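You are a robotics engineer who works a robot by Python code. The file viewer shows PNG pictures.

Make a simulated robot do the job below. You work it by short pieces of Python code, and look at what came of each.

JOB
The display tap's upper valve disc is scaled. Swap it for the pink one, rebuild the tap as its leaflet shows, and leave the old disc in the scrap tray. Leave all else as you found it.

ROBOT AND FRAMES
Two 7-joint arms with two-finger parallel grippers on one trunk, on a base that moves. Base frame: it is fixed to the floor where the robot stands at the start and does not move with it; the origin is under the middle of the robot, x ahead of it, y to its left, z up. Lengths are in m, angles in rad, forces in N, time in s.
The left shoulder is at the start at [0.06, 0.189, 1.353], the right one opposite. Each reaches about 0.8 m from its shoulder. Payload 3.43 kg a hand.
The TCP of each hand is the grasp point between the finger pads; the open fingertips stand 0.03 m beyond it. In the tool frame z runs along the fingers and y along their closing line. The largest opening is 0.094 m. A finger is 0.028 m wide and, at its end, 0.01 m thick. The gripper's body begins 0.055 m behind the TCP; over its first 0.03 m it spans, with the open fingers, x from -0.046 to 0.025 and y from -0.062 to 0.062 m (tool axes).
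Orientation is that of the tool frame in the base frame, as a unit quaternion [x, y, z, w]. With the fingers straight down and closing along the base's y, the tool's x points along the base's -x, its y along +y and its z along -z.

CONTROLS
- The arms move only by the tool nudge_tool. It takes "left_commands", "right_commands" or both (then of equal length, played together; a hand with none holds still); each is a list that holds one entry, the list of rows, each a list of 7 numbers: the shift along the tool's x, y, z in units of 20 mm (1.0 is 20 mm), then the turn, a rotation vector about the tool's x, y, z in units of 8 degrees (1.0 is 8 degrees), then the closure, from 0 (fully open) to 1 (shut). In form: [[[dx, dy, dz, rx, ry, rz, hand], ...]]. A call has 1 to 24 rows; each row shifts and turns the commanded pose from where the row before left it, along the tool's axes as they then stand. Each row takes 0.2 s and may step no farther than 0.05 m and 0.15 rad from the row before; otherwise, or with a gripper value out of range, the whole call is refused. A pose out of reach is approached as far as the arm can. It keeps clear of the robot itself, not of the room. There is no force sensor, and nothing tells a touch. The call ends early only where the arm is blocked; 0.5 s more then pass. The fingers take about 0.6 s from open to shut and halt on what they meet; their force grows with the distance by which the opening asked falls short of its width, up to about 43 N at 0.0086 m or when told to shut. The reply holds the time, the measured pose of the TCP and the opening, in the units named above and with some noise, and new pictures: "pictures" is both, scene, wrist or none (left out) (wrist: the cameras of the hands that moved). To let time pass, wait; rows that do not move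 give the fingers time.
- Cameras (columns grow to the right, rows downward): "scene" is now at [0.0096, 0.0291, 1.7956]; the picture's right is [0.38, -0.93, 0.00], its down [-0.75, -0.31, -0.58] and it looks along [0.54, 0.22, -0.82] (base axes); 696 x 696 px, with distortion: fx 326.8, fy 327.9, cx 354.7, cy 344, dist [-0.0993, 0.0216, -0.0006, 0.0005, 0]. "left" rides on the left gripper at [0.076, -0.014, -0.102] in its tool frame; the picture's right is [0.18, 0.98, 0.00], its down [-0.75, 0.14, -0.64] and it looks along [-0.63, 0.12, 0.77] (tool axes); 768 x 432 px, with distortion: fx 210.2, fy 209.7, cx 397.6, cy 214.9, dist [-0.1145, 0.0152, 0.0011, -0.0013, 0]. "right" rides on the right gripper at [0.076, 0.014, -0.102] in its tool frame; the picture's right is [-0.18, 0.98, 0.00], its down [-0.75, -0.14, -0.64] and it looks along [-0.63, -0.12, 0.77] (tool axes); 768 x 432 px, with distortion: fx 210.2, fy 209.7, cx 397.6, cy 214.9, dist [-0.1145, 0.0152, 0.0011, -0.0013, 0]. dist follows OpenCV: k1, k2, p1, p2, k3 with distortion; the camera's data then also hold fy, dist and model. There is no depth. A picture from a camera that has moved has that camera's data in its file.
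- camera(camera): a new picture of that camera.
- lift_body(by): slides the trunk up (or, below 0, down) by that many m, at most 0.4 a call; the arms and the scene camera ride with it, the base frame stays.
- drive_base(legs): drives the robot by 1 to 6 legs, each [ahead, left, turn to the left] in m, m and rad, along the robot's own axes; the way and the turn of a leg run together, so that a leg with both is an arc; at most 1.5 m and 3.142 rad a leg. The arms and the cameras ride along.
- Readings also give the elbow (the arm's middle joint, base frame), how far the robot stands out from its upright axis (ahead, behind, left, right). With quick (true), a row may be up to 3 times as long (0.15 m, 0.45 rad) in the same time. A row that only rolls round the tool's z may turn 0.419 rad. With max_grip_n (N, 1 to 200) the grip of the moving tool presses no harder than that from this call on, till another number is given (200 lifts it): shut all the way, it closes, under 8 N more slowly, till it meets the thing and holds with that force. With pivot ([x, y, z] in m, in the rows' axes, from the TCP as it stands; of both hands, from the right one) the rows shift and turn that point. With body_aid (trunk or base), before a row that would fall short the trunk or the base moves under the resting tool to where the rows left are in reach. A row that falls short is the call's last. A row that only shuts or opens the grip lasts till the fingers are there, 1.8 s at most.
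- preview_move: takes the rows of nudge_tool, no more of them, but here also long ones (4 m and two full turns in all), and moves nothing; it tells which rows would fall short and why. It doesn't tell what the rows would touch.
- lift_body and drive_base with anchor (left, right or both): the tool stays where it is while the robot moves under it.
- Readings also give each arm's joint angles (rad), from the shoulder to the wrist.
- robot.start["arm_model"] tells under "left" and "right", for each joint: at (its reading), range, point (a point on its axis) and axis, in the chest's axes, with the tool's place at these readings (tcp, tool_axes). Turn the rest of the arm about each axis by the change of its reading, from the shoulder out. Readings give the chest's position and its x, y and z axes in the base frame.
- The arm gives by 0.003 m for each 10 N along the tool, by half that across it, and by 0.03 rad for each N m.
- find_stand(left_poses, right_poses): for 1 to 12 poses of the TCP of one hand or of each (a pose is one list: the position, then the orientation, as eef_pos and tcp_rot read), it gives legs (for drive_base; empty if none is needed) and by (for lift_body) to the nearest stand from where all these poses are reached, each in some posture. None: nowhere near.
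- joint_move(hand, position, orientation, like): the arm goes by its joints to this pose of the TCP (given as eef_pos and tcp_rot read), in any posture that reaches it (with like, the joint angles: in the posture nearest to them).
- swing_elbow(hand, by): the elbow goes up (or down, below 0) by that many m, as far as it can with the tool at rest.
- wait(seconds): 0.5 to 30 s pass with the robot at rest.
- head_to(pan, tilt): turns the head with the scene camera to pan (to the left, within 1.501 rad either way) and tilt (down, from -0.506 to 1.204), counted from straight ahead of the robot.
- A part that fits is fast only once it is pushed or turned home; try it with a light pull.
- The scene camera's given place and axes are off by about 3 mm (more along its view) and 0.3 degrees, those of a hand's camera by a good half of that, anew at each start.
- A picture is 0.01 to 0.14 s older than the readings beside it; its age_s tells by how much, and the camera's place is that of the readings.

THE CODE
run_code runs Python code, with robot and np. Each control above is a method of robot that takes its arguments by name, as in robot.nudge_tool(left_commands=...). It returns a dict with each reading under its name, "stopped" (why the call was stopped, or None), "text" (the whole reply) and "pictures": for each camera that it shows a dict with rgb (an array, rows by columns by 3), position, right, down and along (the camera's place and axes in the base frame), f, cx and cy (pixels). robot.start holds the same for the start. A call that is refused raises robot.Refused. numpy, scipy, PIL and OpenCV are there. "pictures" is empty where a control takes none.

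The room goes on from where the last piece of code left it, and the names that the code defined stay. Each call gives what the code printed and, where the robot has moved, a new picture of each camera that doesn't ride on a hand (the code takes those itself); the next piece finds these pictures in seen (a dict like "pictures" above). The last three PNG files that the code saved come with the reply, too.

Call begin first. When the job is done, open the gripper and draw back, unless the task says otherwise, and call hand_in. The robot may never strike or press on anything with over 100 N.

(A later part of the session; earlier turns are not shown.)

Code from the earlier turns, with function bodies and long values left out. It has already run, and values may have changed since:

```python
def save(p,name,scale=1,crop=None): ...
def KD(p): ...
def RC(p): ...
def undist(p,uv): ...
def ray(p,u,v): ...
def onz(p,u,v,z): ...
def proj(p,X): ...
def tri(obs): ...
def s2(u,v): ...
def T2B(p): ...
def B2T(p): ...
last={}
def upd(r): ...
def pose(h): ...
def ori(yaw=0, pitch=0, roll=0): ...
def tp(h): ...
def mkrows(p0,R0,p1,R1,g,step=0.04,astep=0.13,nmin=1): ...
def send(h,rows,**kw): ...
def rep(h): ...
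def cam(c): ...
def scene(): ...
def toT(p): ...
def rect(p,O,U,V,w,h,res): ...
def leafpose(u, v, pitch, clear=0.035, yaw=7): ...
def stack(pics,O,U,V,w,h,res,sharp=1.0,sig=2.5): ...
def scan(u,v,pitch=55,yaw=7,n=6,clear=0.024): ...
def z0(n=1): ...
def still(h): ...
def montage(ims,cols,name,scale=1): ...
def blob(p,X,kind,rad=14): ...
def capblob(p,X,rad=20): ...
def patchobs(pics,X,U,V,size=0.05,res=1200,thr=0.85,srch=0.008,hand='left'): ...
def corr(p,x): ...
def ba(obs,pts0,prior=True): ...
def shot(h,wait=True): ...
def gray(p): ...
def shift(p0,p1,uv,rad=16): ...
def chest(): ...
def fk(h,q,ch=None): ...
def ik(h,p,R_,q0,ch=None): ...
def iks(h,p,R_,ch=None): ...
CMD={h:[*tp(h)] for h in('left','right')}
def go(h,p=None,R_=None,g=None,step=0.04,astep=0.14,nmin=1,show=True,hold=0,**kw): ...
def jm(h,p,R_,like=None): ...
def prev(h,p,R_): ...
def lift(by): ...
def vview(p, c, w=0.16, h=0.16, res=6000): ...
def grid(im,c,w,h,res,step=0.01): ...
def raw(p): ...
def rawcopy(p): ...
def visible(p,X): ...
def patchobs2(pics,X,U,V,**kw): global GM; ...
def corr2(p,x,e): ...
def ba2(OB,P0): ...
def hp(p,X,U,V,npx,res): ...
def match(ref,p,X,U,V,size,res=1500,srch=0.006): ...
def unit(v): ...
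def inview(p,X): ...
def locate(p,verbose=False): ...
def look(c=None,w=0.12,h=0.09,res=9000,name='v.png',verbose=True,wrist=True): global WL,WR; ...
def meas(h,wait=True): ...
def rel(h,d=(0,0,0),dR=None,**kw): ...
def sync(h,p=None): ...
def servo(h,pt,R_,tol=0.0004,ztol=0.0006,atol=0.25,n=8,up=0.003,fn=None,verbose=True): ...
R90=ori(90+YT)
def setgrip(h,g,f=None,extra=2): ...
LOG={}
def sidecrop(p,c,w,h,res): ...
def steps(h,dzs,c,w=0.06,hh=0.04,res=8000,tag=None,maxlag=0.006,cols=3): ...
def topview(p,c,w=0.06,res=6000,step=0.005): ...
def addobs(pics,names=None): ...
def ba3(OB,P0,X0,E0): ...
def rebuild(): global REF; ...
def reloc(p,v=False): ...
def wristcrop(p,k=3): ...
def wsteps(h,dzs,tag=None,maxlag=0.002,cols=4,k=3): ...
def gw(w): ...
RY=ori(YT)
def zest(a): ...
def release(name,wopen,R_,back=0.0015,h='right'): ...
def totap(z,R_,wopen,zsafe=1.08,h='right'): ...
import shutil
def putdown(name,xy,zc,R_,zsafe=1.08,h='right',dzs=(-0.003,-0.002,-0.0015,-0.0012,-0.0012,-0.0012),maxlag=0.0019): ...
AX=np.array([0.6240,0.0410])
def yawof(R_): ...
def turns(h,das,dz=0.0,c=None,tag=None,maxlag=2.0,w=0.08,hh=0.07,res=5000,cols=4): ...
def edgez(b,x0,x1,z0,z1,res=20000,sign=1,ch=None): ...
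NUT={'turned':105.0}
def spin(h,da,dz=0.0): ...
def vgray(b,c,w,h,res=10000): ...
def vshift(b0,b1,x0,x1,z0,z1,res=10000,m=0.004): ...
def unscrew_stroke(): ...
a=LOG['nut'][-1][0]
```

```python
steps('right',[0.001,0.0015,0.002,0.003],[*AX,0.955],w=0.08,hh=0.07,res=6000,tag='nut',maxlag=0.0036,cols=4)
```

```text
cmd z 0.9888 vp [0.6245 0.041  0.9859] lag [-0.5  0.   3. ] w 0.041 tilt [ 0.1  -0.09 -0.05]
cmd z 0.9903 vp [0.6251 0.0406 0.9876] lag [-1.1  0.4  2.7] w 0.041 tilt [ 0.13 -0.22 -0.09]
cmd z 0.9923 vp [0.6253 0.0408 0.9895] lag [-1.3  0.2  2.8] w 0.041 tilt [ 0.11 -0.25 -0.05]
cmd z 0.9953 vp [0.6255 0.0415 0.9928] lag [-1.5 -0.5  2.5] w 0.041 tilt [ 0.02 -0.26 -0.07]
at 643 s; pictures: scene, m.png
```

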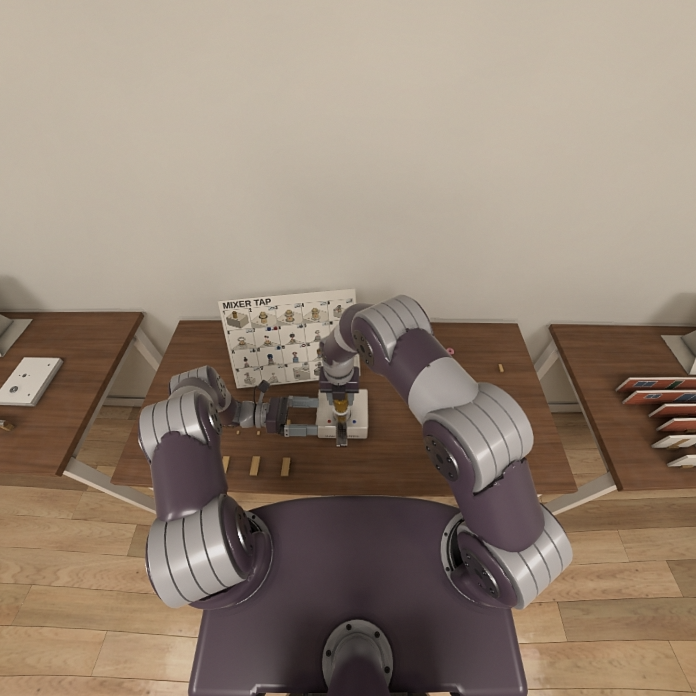

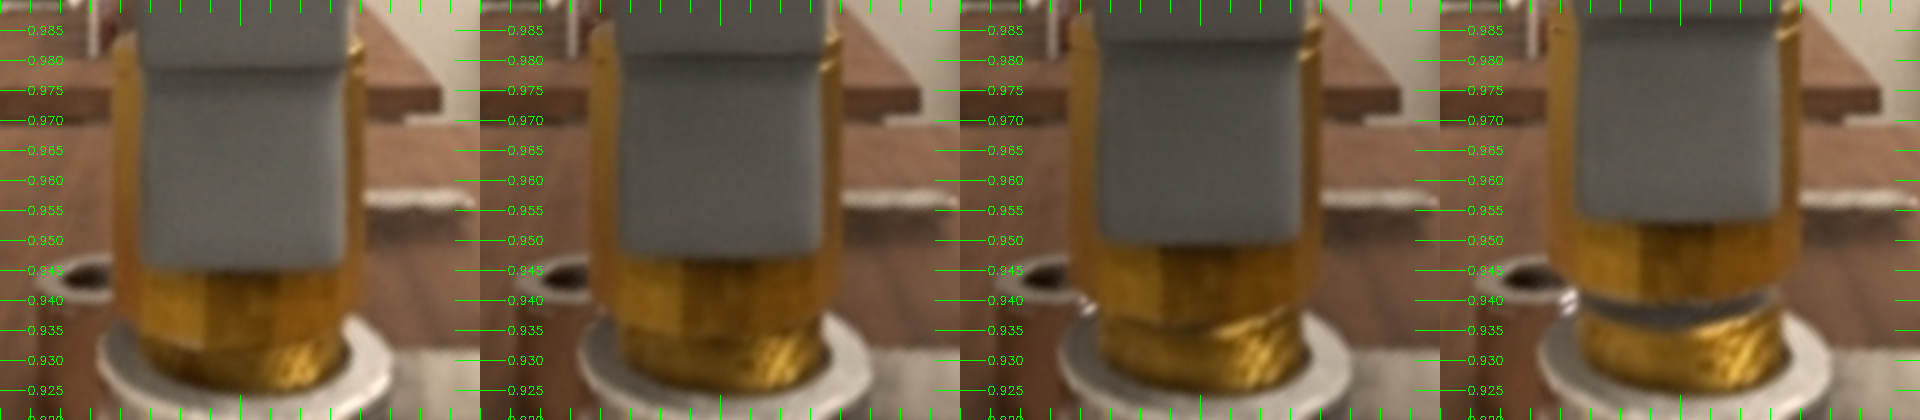

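```python
rel('right',(-0.0013,-0.0003,0.003),nmin=2)
steps('right',[0.003,0.006,0.008,0.010,0.012,0.016],[*AX,0.965],w=0.08,hh=0.09,res=5000,tag='nut',maxlag=0.005,cols=3)
```

```text
cmd z 1.0013 vp [0.6239 0.0407 0.9989] lag [-1.2  0.   2.5] w 0.041 tilt [ 0.11 -0.2  -0.05]
cmd z 1.0073 vp [0.6239 0.0409 1.0053] lag [-1.2 -0.2  2. ] w 0.041 tilt [ 0.05 -0.26 -0.03]
cmd z 1.0153 vp [0.6241 0.041  1.0136] lag [-1.4 -0.3  1.8] w 0.041 tilt [ 0.02 -0.29 -0.05]
cmd z 1.0253 vp [0.6235 0.0409 1.0235] lag [-0.8 -0.2  1.8] w 0.041 tilt [ 0.06 -0.27 -0.05]
cmd z 1.0373 vp [0.6234 0.0409 1.036 ] lag [-0.7 -0.2  1.3] w 0.041 tilt [ 0.04 -0.26 -0.06]
cmd z 1.0533 vp [0.6234 0.0402 1.0512] lag [-0.7  0.5  2.1] w 0.041 tilt [ 0.13 -0.35 -0.03]
at 652 s; pictures: scene, m.png
```

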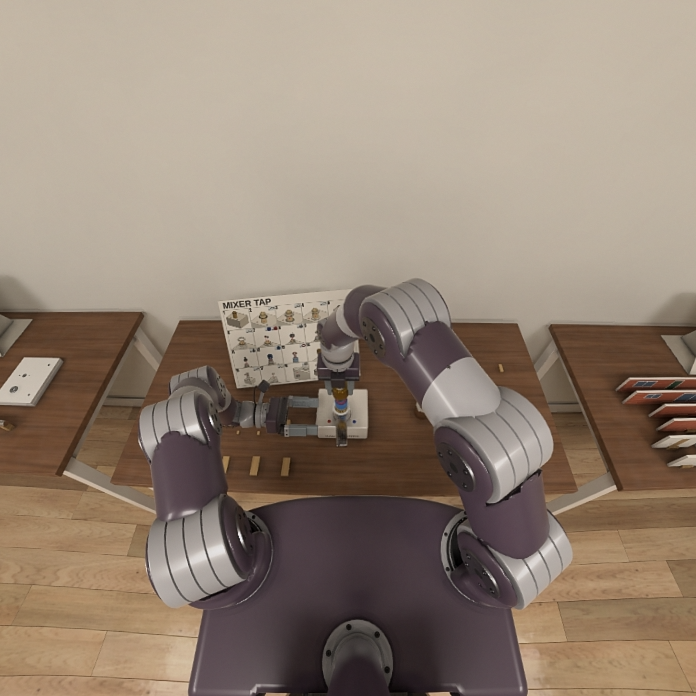

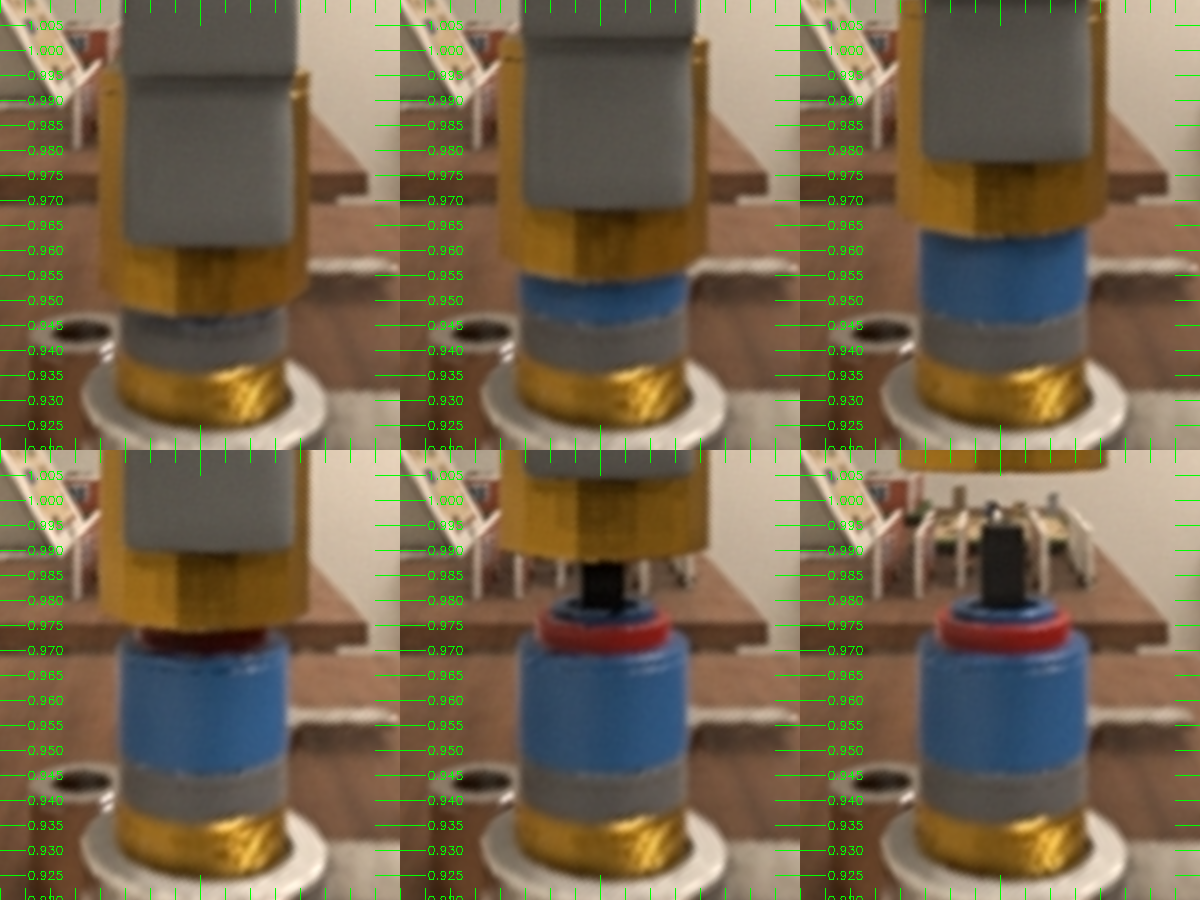

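```python
rel('right',(0,0,0.03)); spin('right',-90); sync('right'); print(last['right_joint angles'])
a=putdown('nut',(0.67,-0.33),0.8445,RY)
```

```text
[-0.532, 0.586, 0.485, 1.372, 0.0, 0.693, -1.028]
  servo 0 e [ 0.28 -0.05 -0.85] deg [-0.03  0.02  0.2 ] nf 1
cmd z 0.8475 vp [ 0.6694 -0.3286  0.8481] read [ 0.6698 -0.3307  0.8481] lag [ 0.6 -1.4 -0.6] nf 0 w 0.041 tilt [ 0.01  0.05 -0.34]
cmd z 0.8455 vp [ 0.6704 -0.3284  0.847 ] read [ 0.6713 -0.3299  0.8465] lag [-0.4 -1.6 -1.5] nf 0 w 0.041 tilt [-0.03  0.02 -0.28]
cmd z 0.8440 vp [ 0.672  -0.3298  0.8461] read [ 0.6715 -0.3299  0.8452] lag [-2.  -0.2 -2.1] nf 0 w 0.041 tilt [-0.01 -0.05 -0.23]
lag limit
at 667 s; pictures: scene, m.png
```

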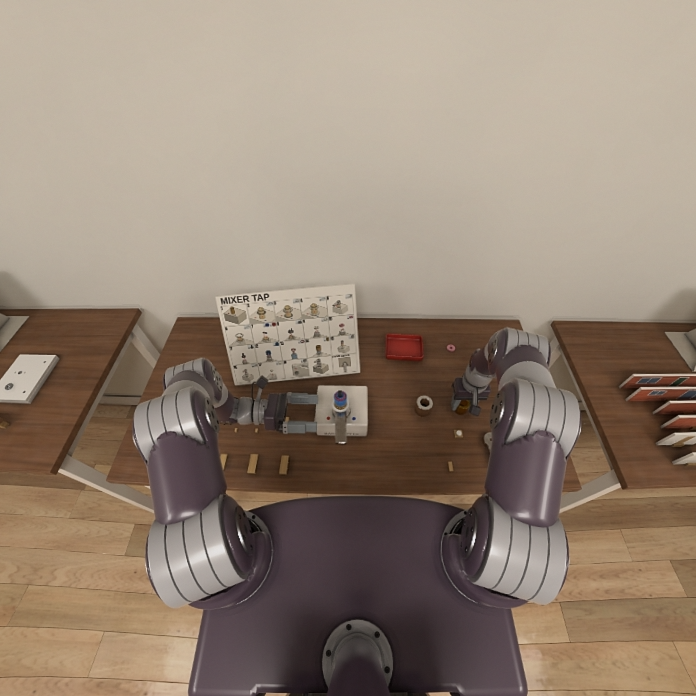

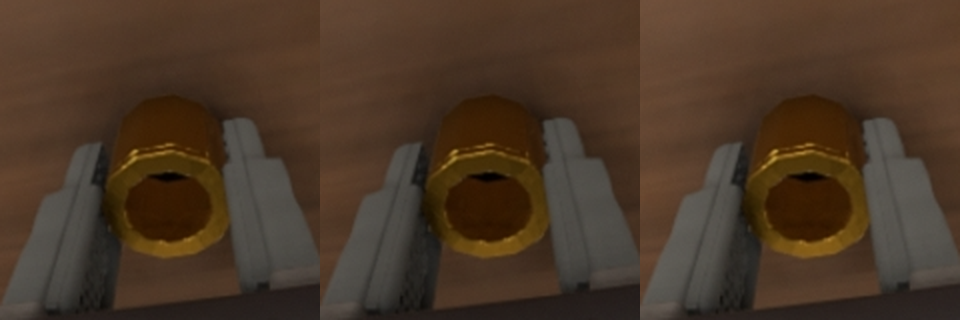

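```python
def touchdown(h,tag,n=6,dz=-0.0012):
    still_=0; pa=meas(h)
    for i in range(n):
        rel(h,(0,0,dz),nmin=2); a=meas(h); mv=np.linalg.norm(a['tp']-pa['tp'])
        print('cmd %.4f'%CMD[h][0][2],'vp',a['vp'],'read',a['tp'],'moved %.1f'%(mv*1e3),'nf',a['nf']); LOG.setdefault(tag,[]).append(a)
        still_=still_+1 if (mv<0.0005 or abs(a['tp'][2]-pa['tp'][2])<0.0002) else 0; pa=a
        if still_>=2: return a
    print('no clear contact'); return a
a=touchdown('right','nut_down',n=4)
```

```text
cmd 0.8428 vp [ 0.6714 -0.3292  0.8453] read [ 0.6704 -0.3289  0.8455] moved 1.4 nf 0
right at [ 0.6701 -0.329   0.8455] err mm [0.1 1.  3.9] deg [-0.11  0.02 -0.15] w 0.041
cmd 0.8416 vp [ 0.6709 -0.3291  0.8454] read [ 0.6699 -0.3289  0.8455] moved 0.5 nf 0
right at [ 0.67   -0.3288  0.8455] err mm [-0.   1.2  5.1] deg [-0.11  0.02 -0.15] w 0.041
cmd 0.8404 vp [ 0.671  -0.329   0.8453] read [ 0.67   -0.3288  0.8455] moved 0.1 nf 0
at 670 s; pictures: scene
```

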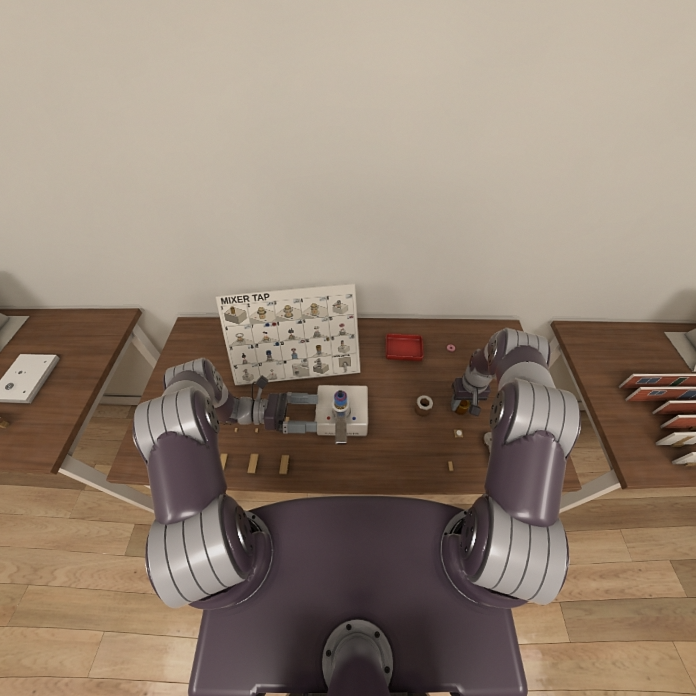

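```python
release('nut',0.058,RY,0.0032); shutil.copy('m.png','r.png')
totap(1.05,R90,0.040)
go('right',[AX[0],AX[1]+0.06,1.035],R90); t2=meas('right'); LOG['ringtop']=t2
save(topview(t2,[*AX,0.977],0.05,12000),'m.png')
go('right',[*AX,1.035],R90); servo('right',[*AX,1.015],R90,tol=0.0006,ztol=0.001,n=4)
look([*AX,0.968],0.07,0.06,13000)
```

```text
right width 0.0579
nut [ 0.6705 -0.3289  0.8454]
right at [0.6237 0.1006 1.0342] err mm [-0.3 -0.4 -0.8] deg [-0.09 -0.07 -0.23] w 0.04
right at [0.6252 0.0407 1.0364] err mm [ 1.2 -0.3  1.4] deg [-0.09 -0.07 -0.23] w 0.04
  servo 0 e [ -0.56   0.02 -20.66] deg [-0.01 -0.01  0.19] nf 8
  servo 1 e [0.72 0.55 0.44] deg [ 0.08  0.04 -0.29] nf 9
  servo 2 e [0.94 1.52 0.6 ] deg [-0.14 -0.02  0.05] nf 9
  servo 3 e [-0.08 -0.52 -0.3 ] deg [-0.12  0.    0.04] nf 9
['l30', 'l40', 'red'] off [0.17 0.31 0.35 0.03 0.05 0.13] sd [0.21 0.21 0.21] rms 0.036
['blue', 'l23', 'l30', 'l31', 'l32', 'l33', 'l40', 'l41', 'l42'] off [ 0.18  0.19  0.3  -0.35 -0.21  0.71] sd [0.22 0.21 0.22] rms 0.094
right vp [0.6241 0.0416 1.0146] read [0.6239 0.0412 1.0155] cmd [0.624 0.041 1.015] w 0.04
at 690 s; pictures: scene, r.png, m.png, v.png
```

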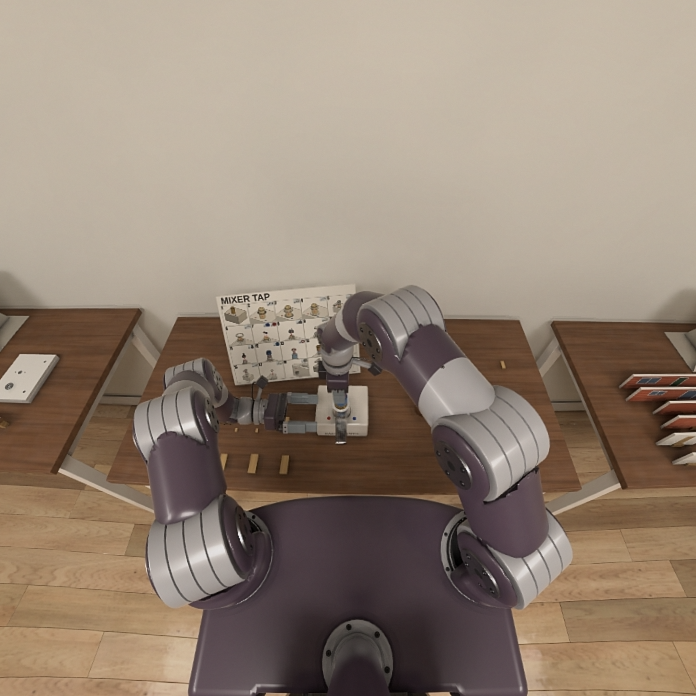

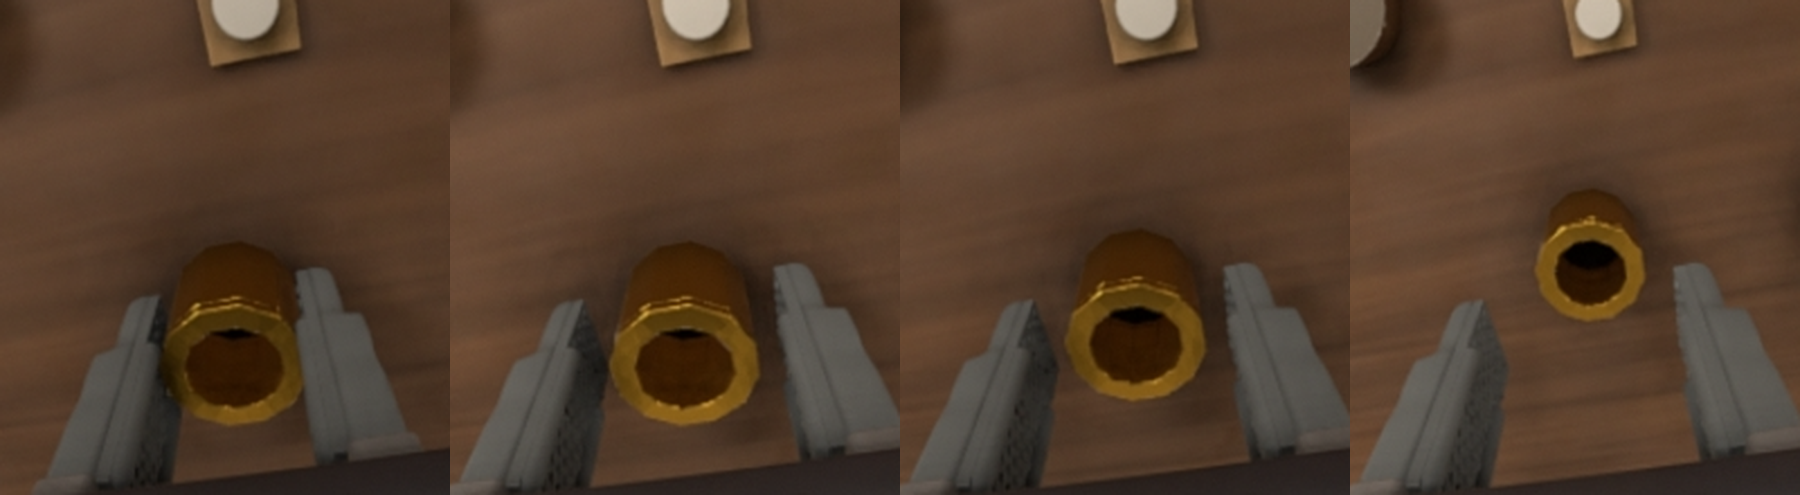

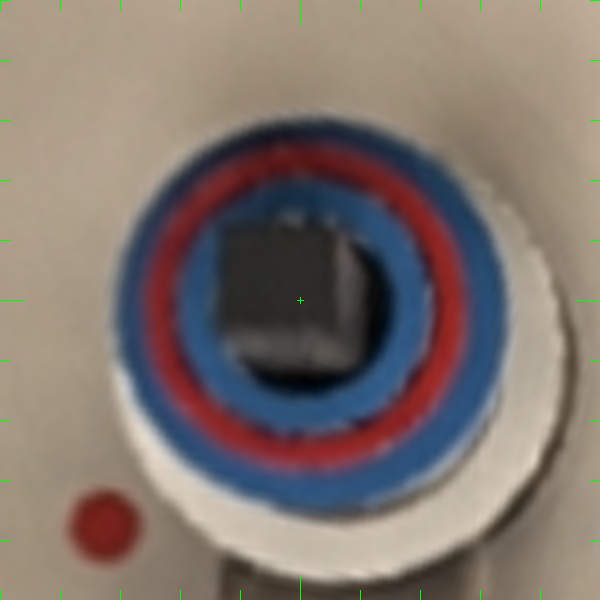

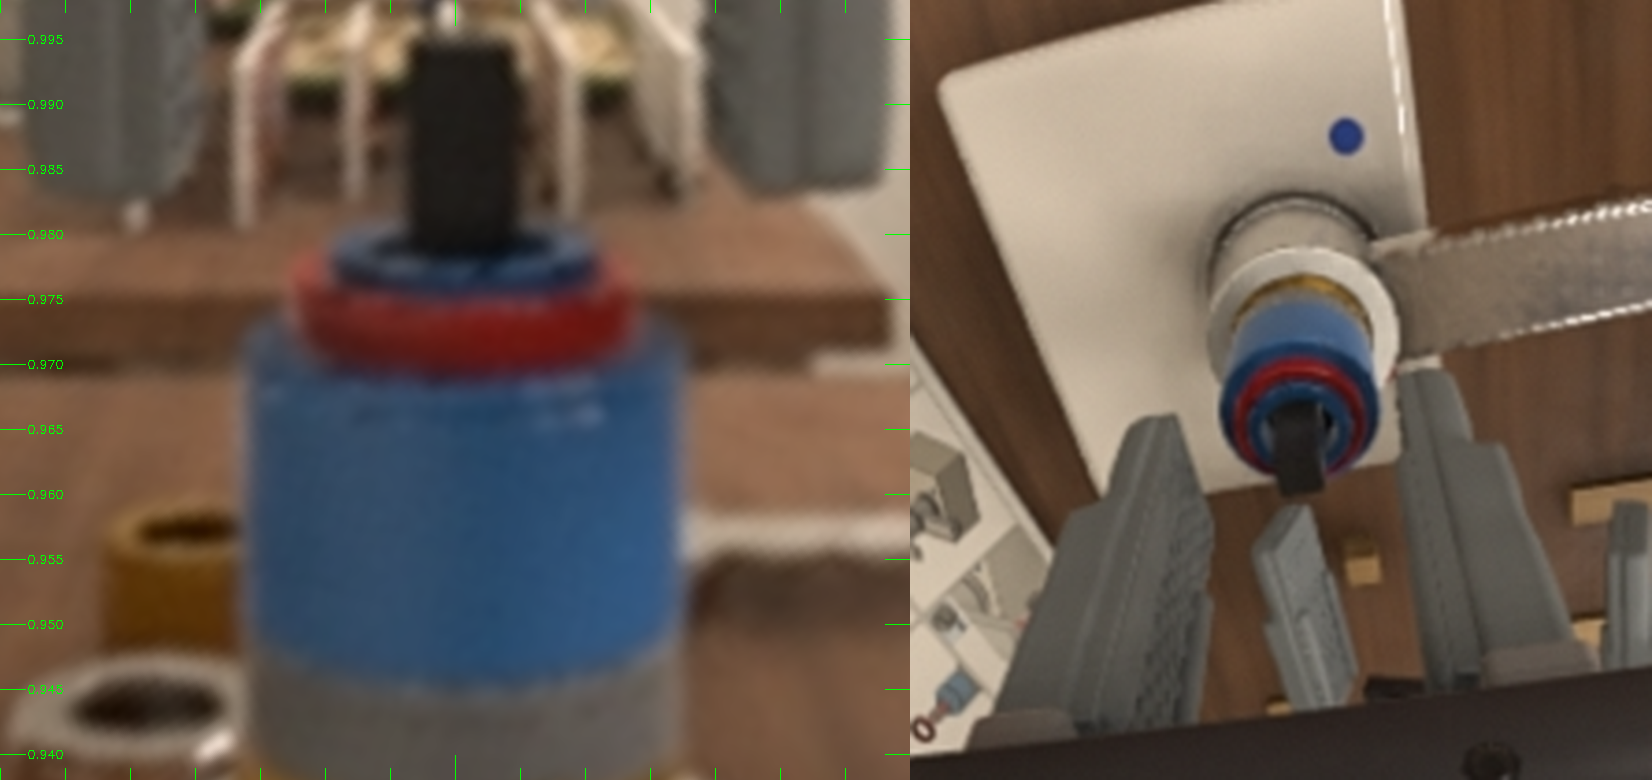

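```python
AC=np.array([0.6233,0.0407])
servo('right',[*AC,1.003],R90,tol=0.0004,ztol=0.0004,n=10)
setgrip('right',1.0,18,4)
look([*AX,0.972],0.07,0.05,13000); LOG['ring']=[(WR,WL)]
```

```text
servo 0 e [ -0.86  -0.88 -11.59] deg [-0.13  0.    0.04] nf 9
  servo 1 e [ 0.07  0.52 -0.68] deg [-0.11 -0.04  0.02] nf 9
  servo 2 e [ 0.66 -0.55 -0.39] deg [-0.12 -0.06  0.05] nf 9
  servo 3 e [-0.44  0.26  0.28] deg [-0.09  0.03  0.05] nf 9
  servo 4 e [-0.02  0.11 -0.18] deg [-0.09 -0.06  0.04] nf 9
right width 0.0257
['l30', 'l40', 'red'] off [0.18 0.25 0.36 0.03 0.05 0.13] sd [0.21 0.21 0.21] rms 0.038000000000000006
['blue', 'l23', 'l30', 'l31', 'l32', 'l33', 'l40', 'l41', 'l42'] off [-0.88  0.51  1.21  0.23 -0.07  0.19] sd [0.2  0.18 0.21] rms 0.07800000000000001
right vp [0.6227 0.0407 1.0036] read [0.6226 0.0414 1.0035] cmd [0.6233 0.0407 1.003 ] w 0.0257
at 699 s; pictures: scene, v.png
```

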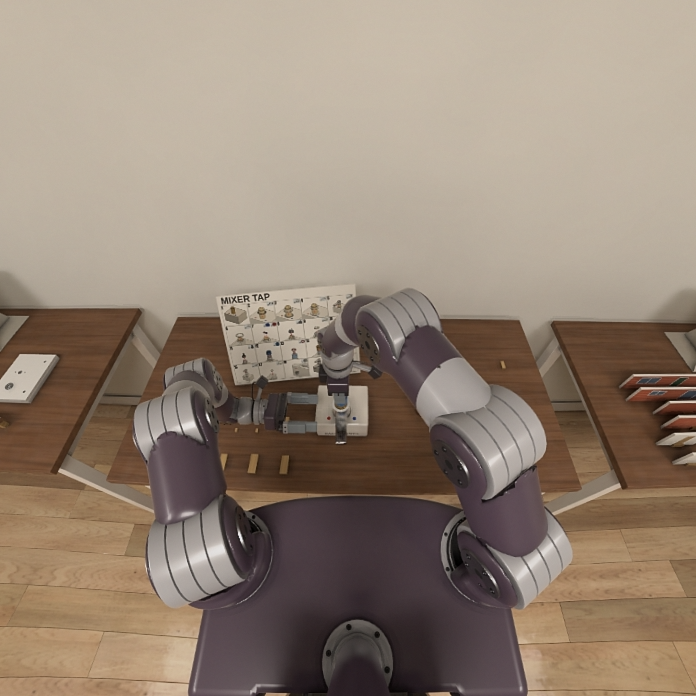

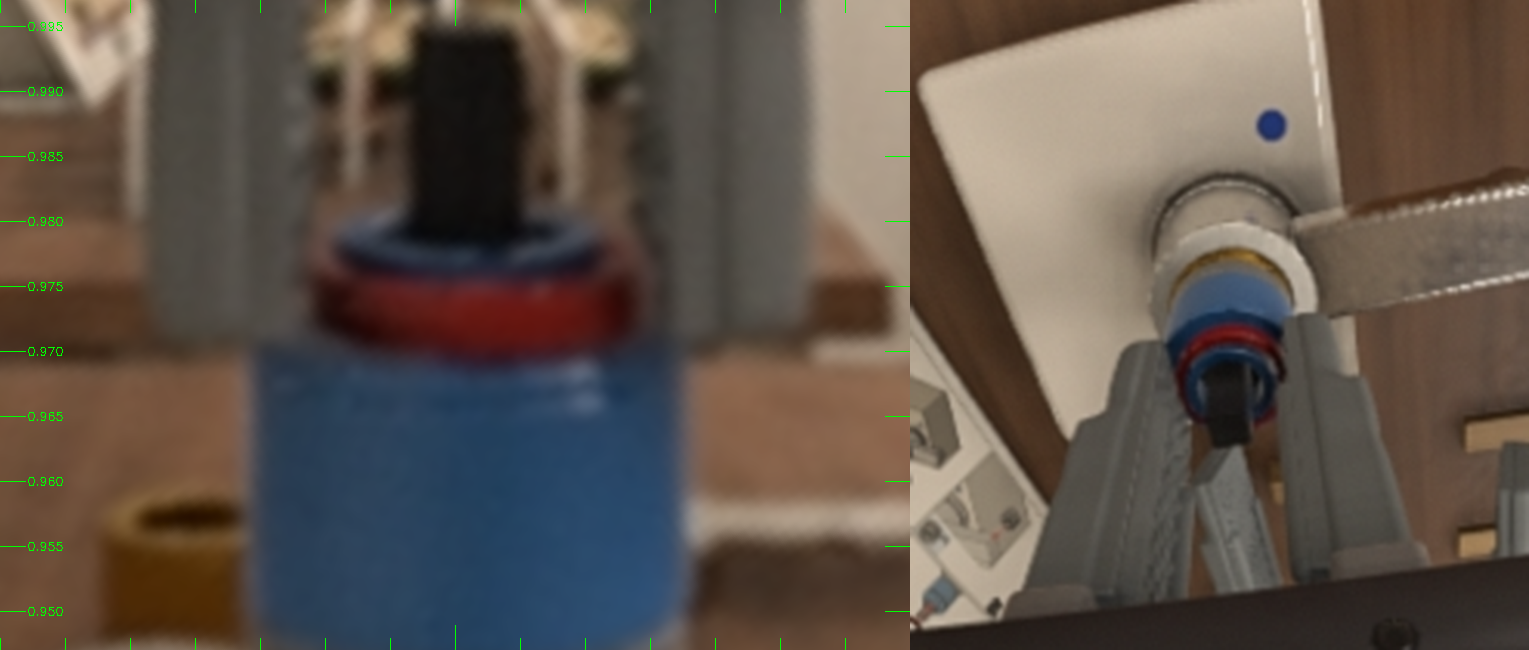

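```python
rel('right',(0.0005,0,0))
steps('right',[0.002,0.002,0.003],[*AX,0.968],w=0.06,hh=0.065,res=8000,tag='ring',maxlag=0.003,cols=3)
```

```text
cmd z 1.0050 vp [0.6239 0.0398 1.0045] lag [-0.1  0.9  0.5] w 0.0257 tilt [-0.19 -0.02 -0.02]
cmd z 1.0070 vp [0.6236 0.0403 1.0072] lag [ 0.2  0.4 -0.2] w 0.0257 tilt [-0.12  0.02 -0.02]
cmd z 1.0100 vp [0.6238 0.0404 1.0099] lag [0.  0.3 0.1] w 0.0257 tilt [-0.17  0.04 -0.03]
at 703 s; pictures: scene, m.png
```

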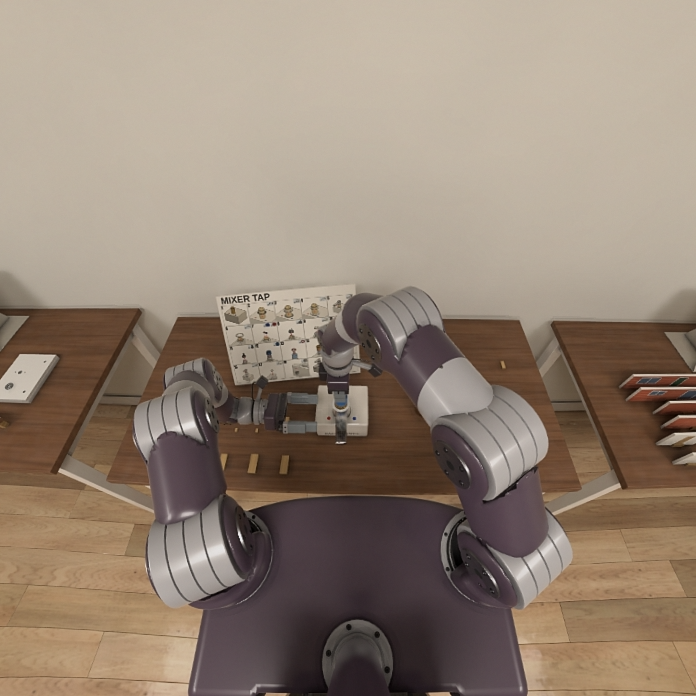

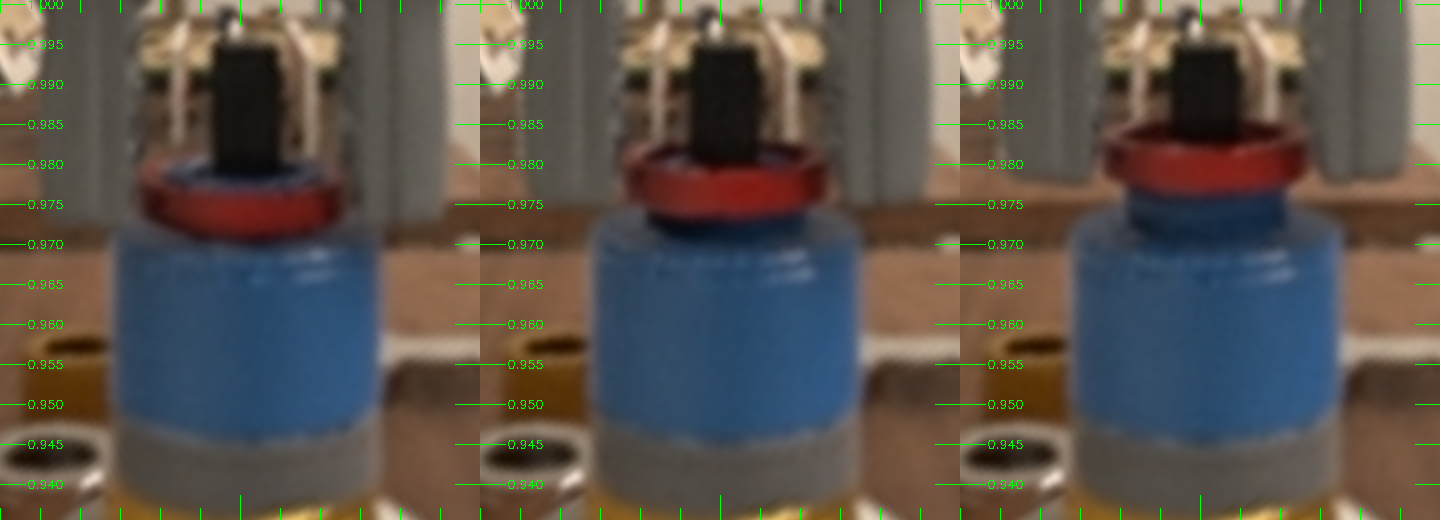

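```python
steps('right',[0.008,0.015],[*AX,0.985],w=0.06,hh=0.065,res=8000,tag='ring',maxlag=0.003,cols=3); shutil.copy('m.png','v.png')
a=putdown('ring',(0.57,-0.215),0.831,RY,zsafe=1.06)
```

```text
cmd z 1.0180 vp [0.6236 0.0405 1.0182] lag [ 0.2  0.2 -0.2] w 0.0257 tilt [-0.18  0.03 -0.07]
cmd z 1.0330 vp [0.6233 0.0403 1.0324] lag [0.5 0.4 0.6] w 0.0257 tilt [-0.15  0.08 -0.04]
  servo 0 e [-0.29 -0.49 -2.94] deg [ 0.24  0.05 -0.15] nf 2
  servo 1 e [0.34 1.04 0.2 ] deg [-0.25 -0.09  0.37] nf 3
cmd z 0.8340 vp [ 0.5692 -0.2158  0.8329] read [ 0.5704 -0.2151  0.8332] lag [0.8 0.8 1.1] nf 3 w 0.0257 tilt [ 0.28 -0.03 -0.35]
cmd z 0.8320 vp [ 0.5695 -0.2161  0.831 ] read [ 0.5702 -0.216   0.831 ] lag [0.5 1.1 1. ] nf 3 w 0.0257 tilt [ 0.29 -0.04 -0.36]
cmd z 0.8305 vp [ 0.5695 -0.2165  0.8309] read [ 0.5701 -0.2164  0.8308] lag [ 0.5  1.5 -0.4] nf 3 w 0.0257 tilt [ 0.21 -0.11 -0.31]
cmd z 0.8293 vp [ 0.5695 -0.2165  0.8309] read [ 0.5701 -0.2164  0.8308] lag [ 0.5  1.5 -1.6] nf 3 w 0.0257 tilt [ 0.21 -0.1  -0.31]
cmd z 0.8281 vp [ 0.5695 -0.2165  0.8308] read [ 0.5702 -0.2164  0.8307] lag [ 0.5  1.5 -2.7] nf 3 w 0.0257 tilt [ 0.22 -0.09 -0.36]
lag limit
at 720 s; pictures: scene, v.png, m.png
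```

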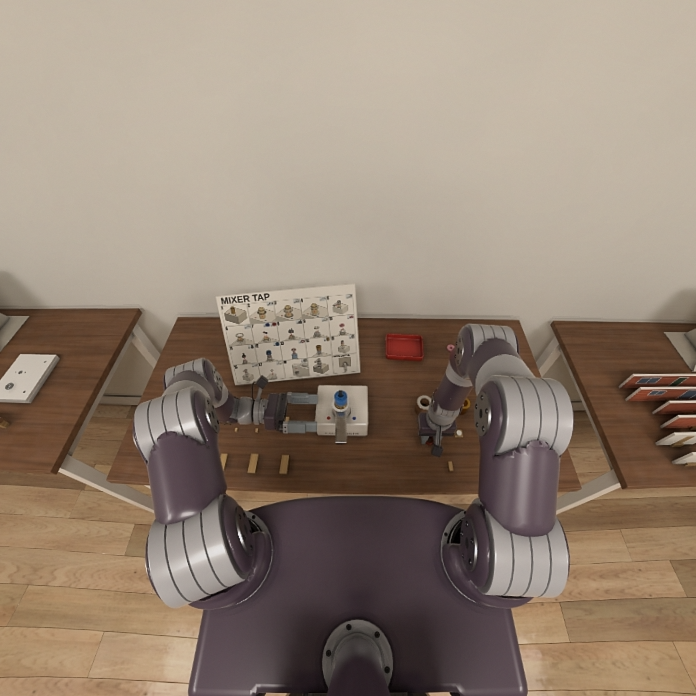

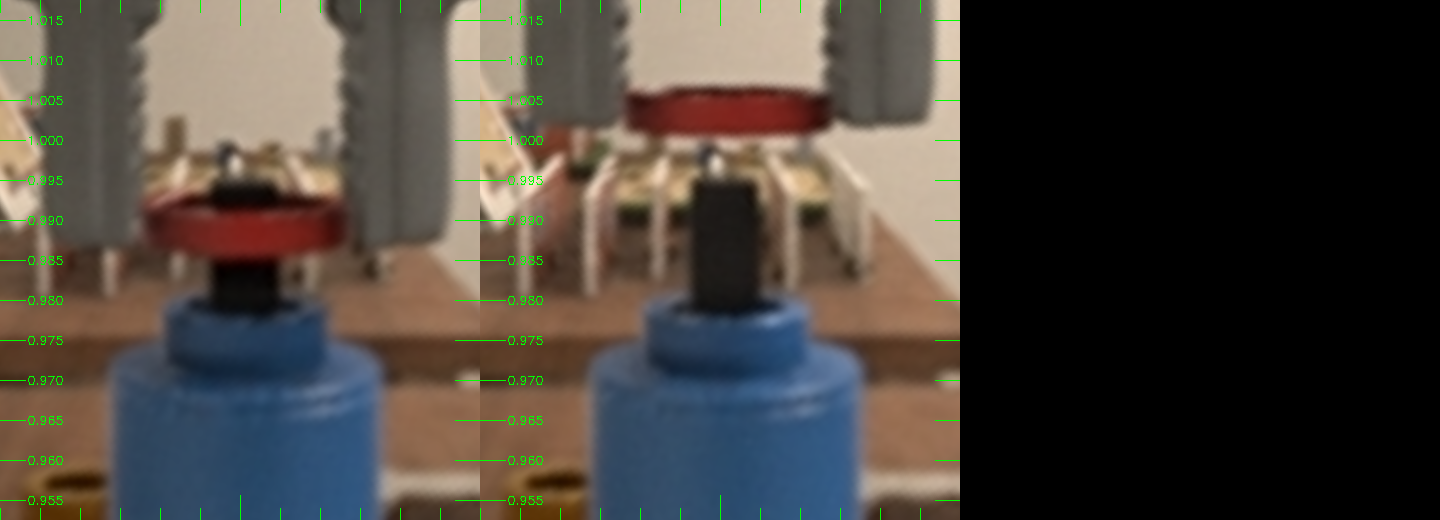

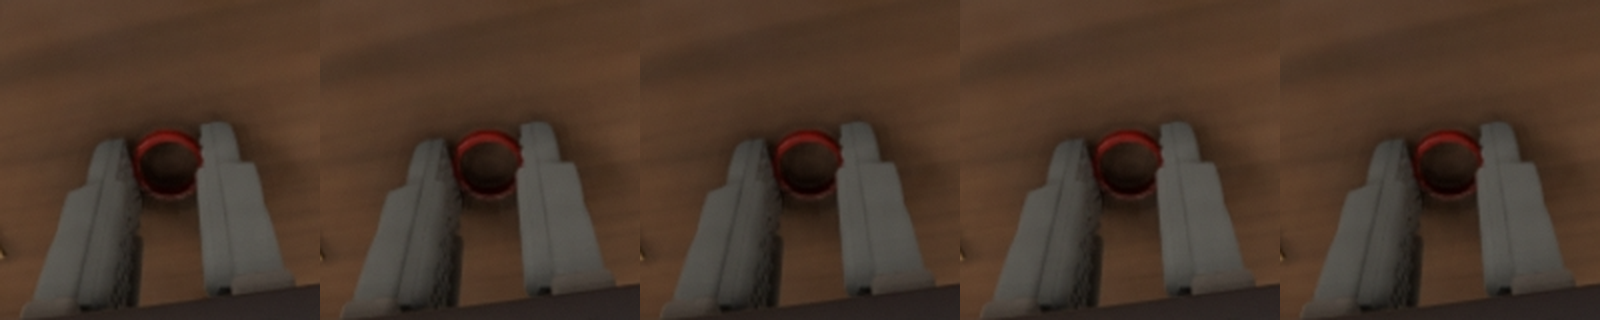

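```python
release('ring',0.042,RY,0.003); shutil.copy('m.png','r.png')
totap(1.035,R90,0.050)
servo('right',[*AC,1.02],R90,tol=0.001,ztol=0.002,n=3)
go('right',[*AC,0.990],R90,show=False)
servo('right',[*AC,0.987],R90,tol=0.0004,ztol=0.0008,n=8)
look([*AX,0.965],0.08,0.07,11000)
```

```text
right width 0.0425
ring [ 0.57   -0.2163  0.8308]
  servo 0 e [ -1.07   0.87 -15.28] deg [ 0.03 -0.18  0.1 ] nf 9
  servo 1 e [ 0.85 -0.25  0.66] deg [-0.01 -0.05  0.1 ] nf 9
  servo 0 e [ 0.5   0.37 -2.04] deg [-0.08 -0.11  0.06] nf 9
  servo 1 e [ 1.47  0.02 -0.99] deg [ 0.02 -0.12  0.12] nf 9
  servo 2 e [ 0.17  0.36 -0.09] deg [-0.01 -0.19  0.05] nf 9
['l30', 'l40', 'red'] off [0.18 0.24 0.44 0.01 0.04 0.13] sd [0.21 0.21 0.21] rms 0.036
['blue', 'l23', 'l30', 'l31', 'l32', 'l33', 'l40', 'l41', 'l42'] off [ 0.61 -0.33  0.01 -0.28 -0.2   0.38] sd [0.2  0.17 0.2 ] rms 0.094
right vp [0.6231 0.0403 0.9871] read [0.6231 0.0409 0.9861] cmd [0.6233 0.0407 0.987 ] w 0.0505
at 738 s; pictures: scene, m.png, r.png, v.png
```

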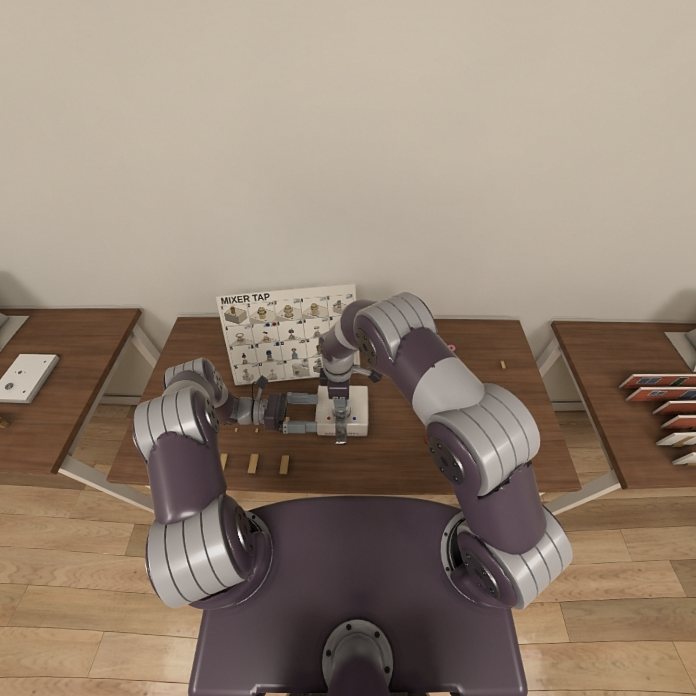

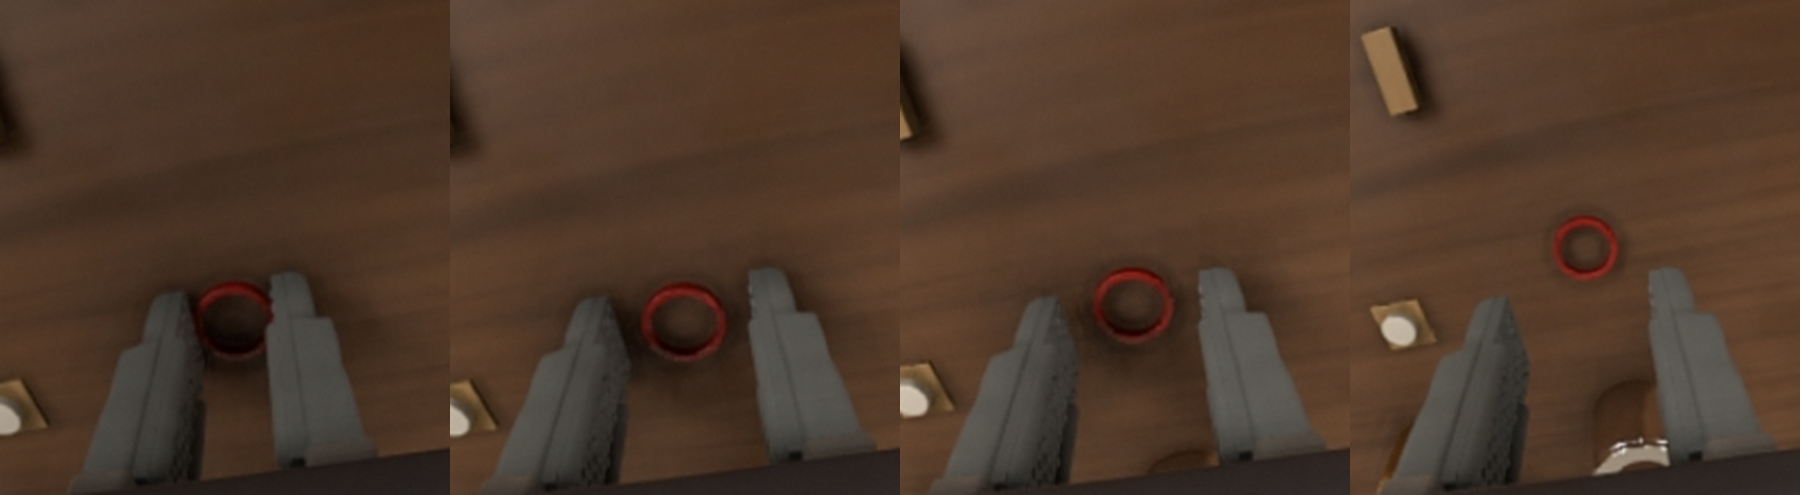

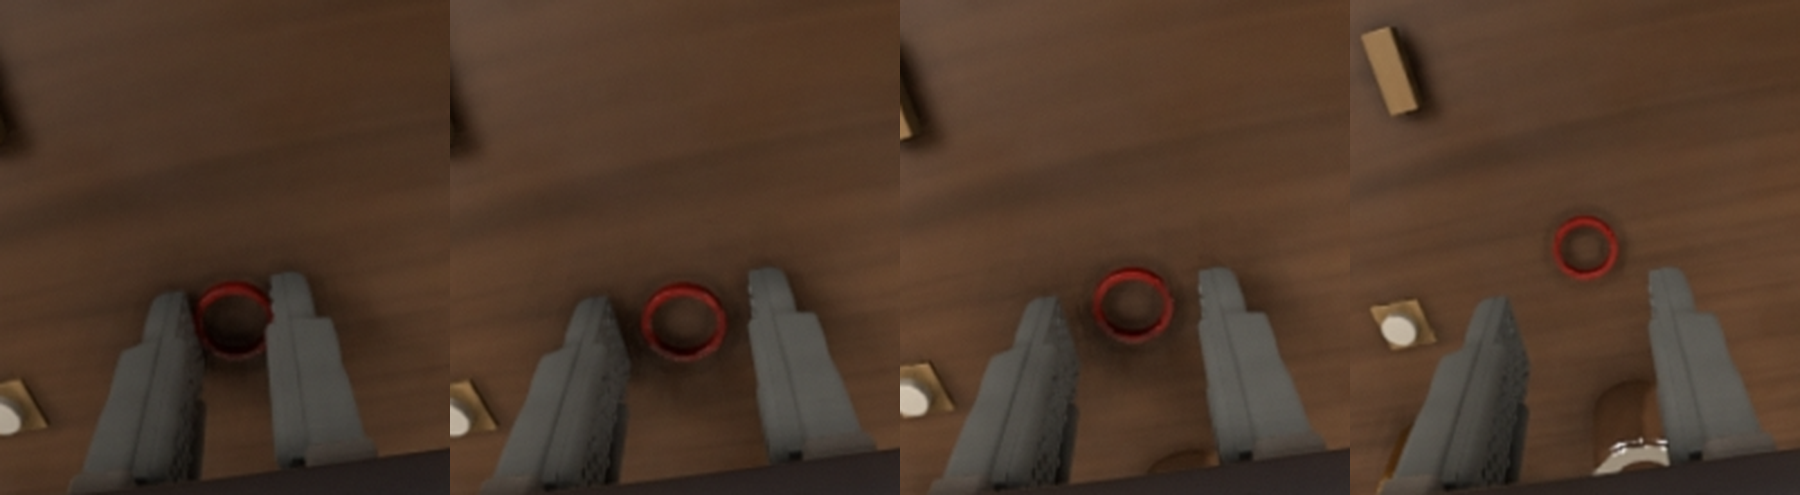

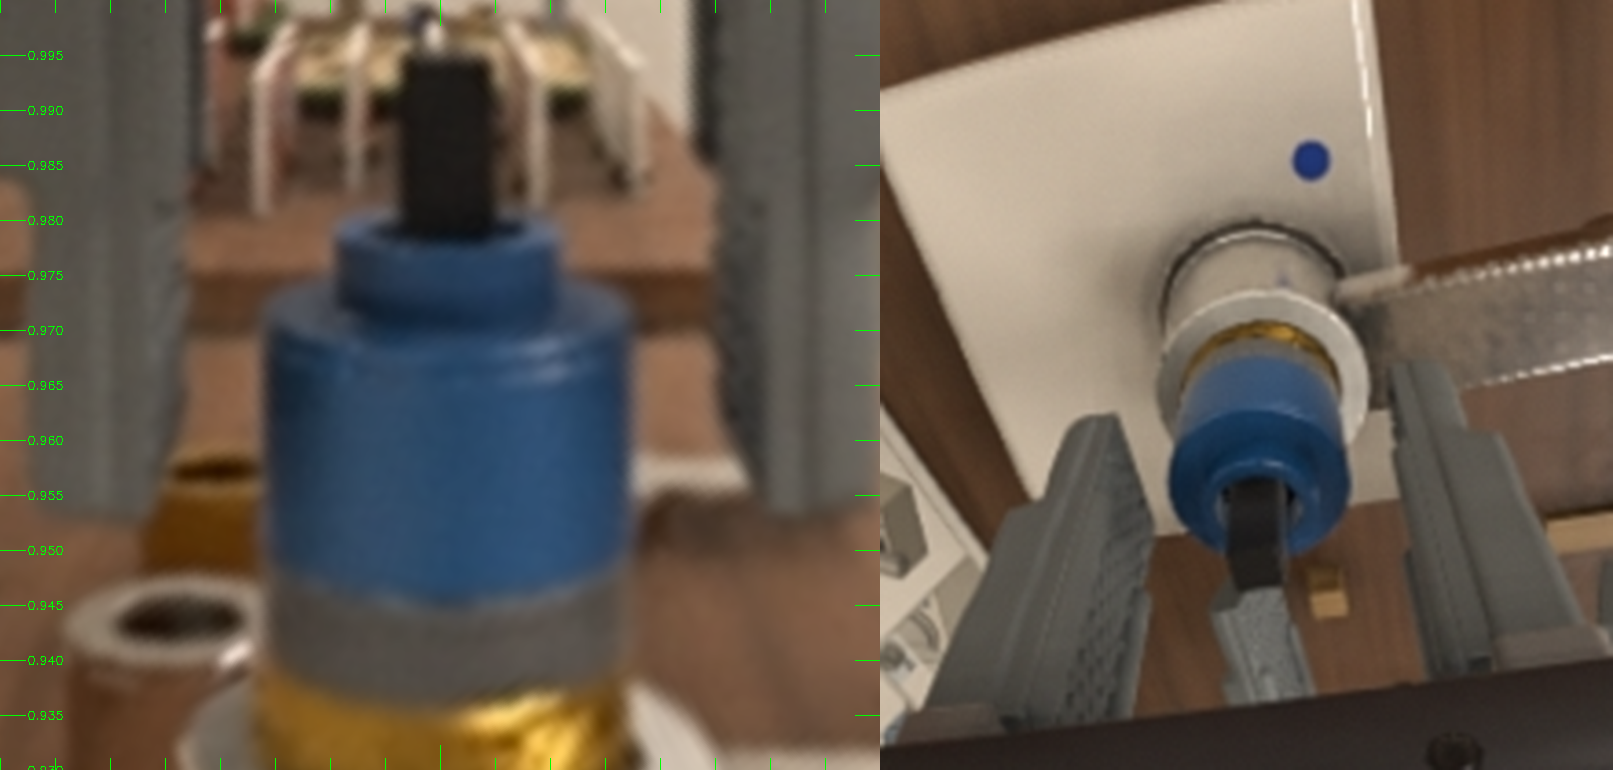

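```python
setgrip('right',1.0,22,4)
a=meas('right'); b=meas('left',False); LOG['housing']=[(a,b)]; print(a['vp'])
steps('right',[0.0015,0.0015,0.002],[*AX,0.962],w=0.06,hh=0.07,res=8000,tag='housing',maxlag=0.003,cols=3)
```

```text
right width 0.0331
[0.6231 0.0406 0.9876]
cmd z 0.9885 vp [0.6229 0.0417 0.988 ] lag [ 0.4 -1.   0.5] w 0.0331 tilt [-0.21 -0.21 -0.1 ]
cmd z 0.9900 vp [0.6229 0.0416 0.988 ] lag [ 0.4 -0.9  2. ] w 0.0331 tilt [-0.21 -0.21 -0.11]
cmd z 0.9920 vp [0.623  0.0418 0.9902] lag [ 0.3 -1.1  1.8] w 0.0331 tilt [-0.22 -0.23 -0.15]
at 745 s; pictures: scene, m.png
```

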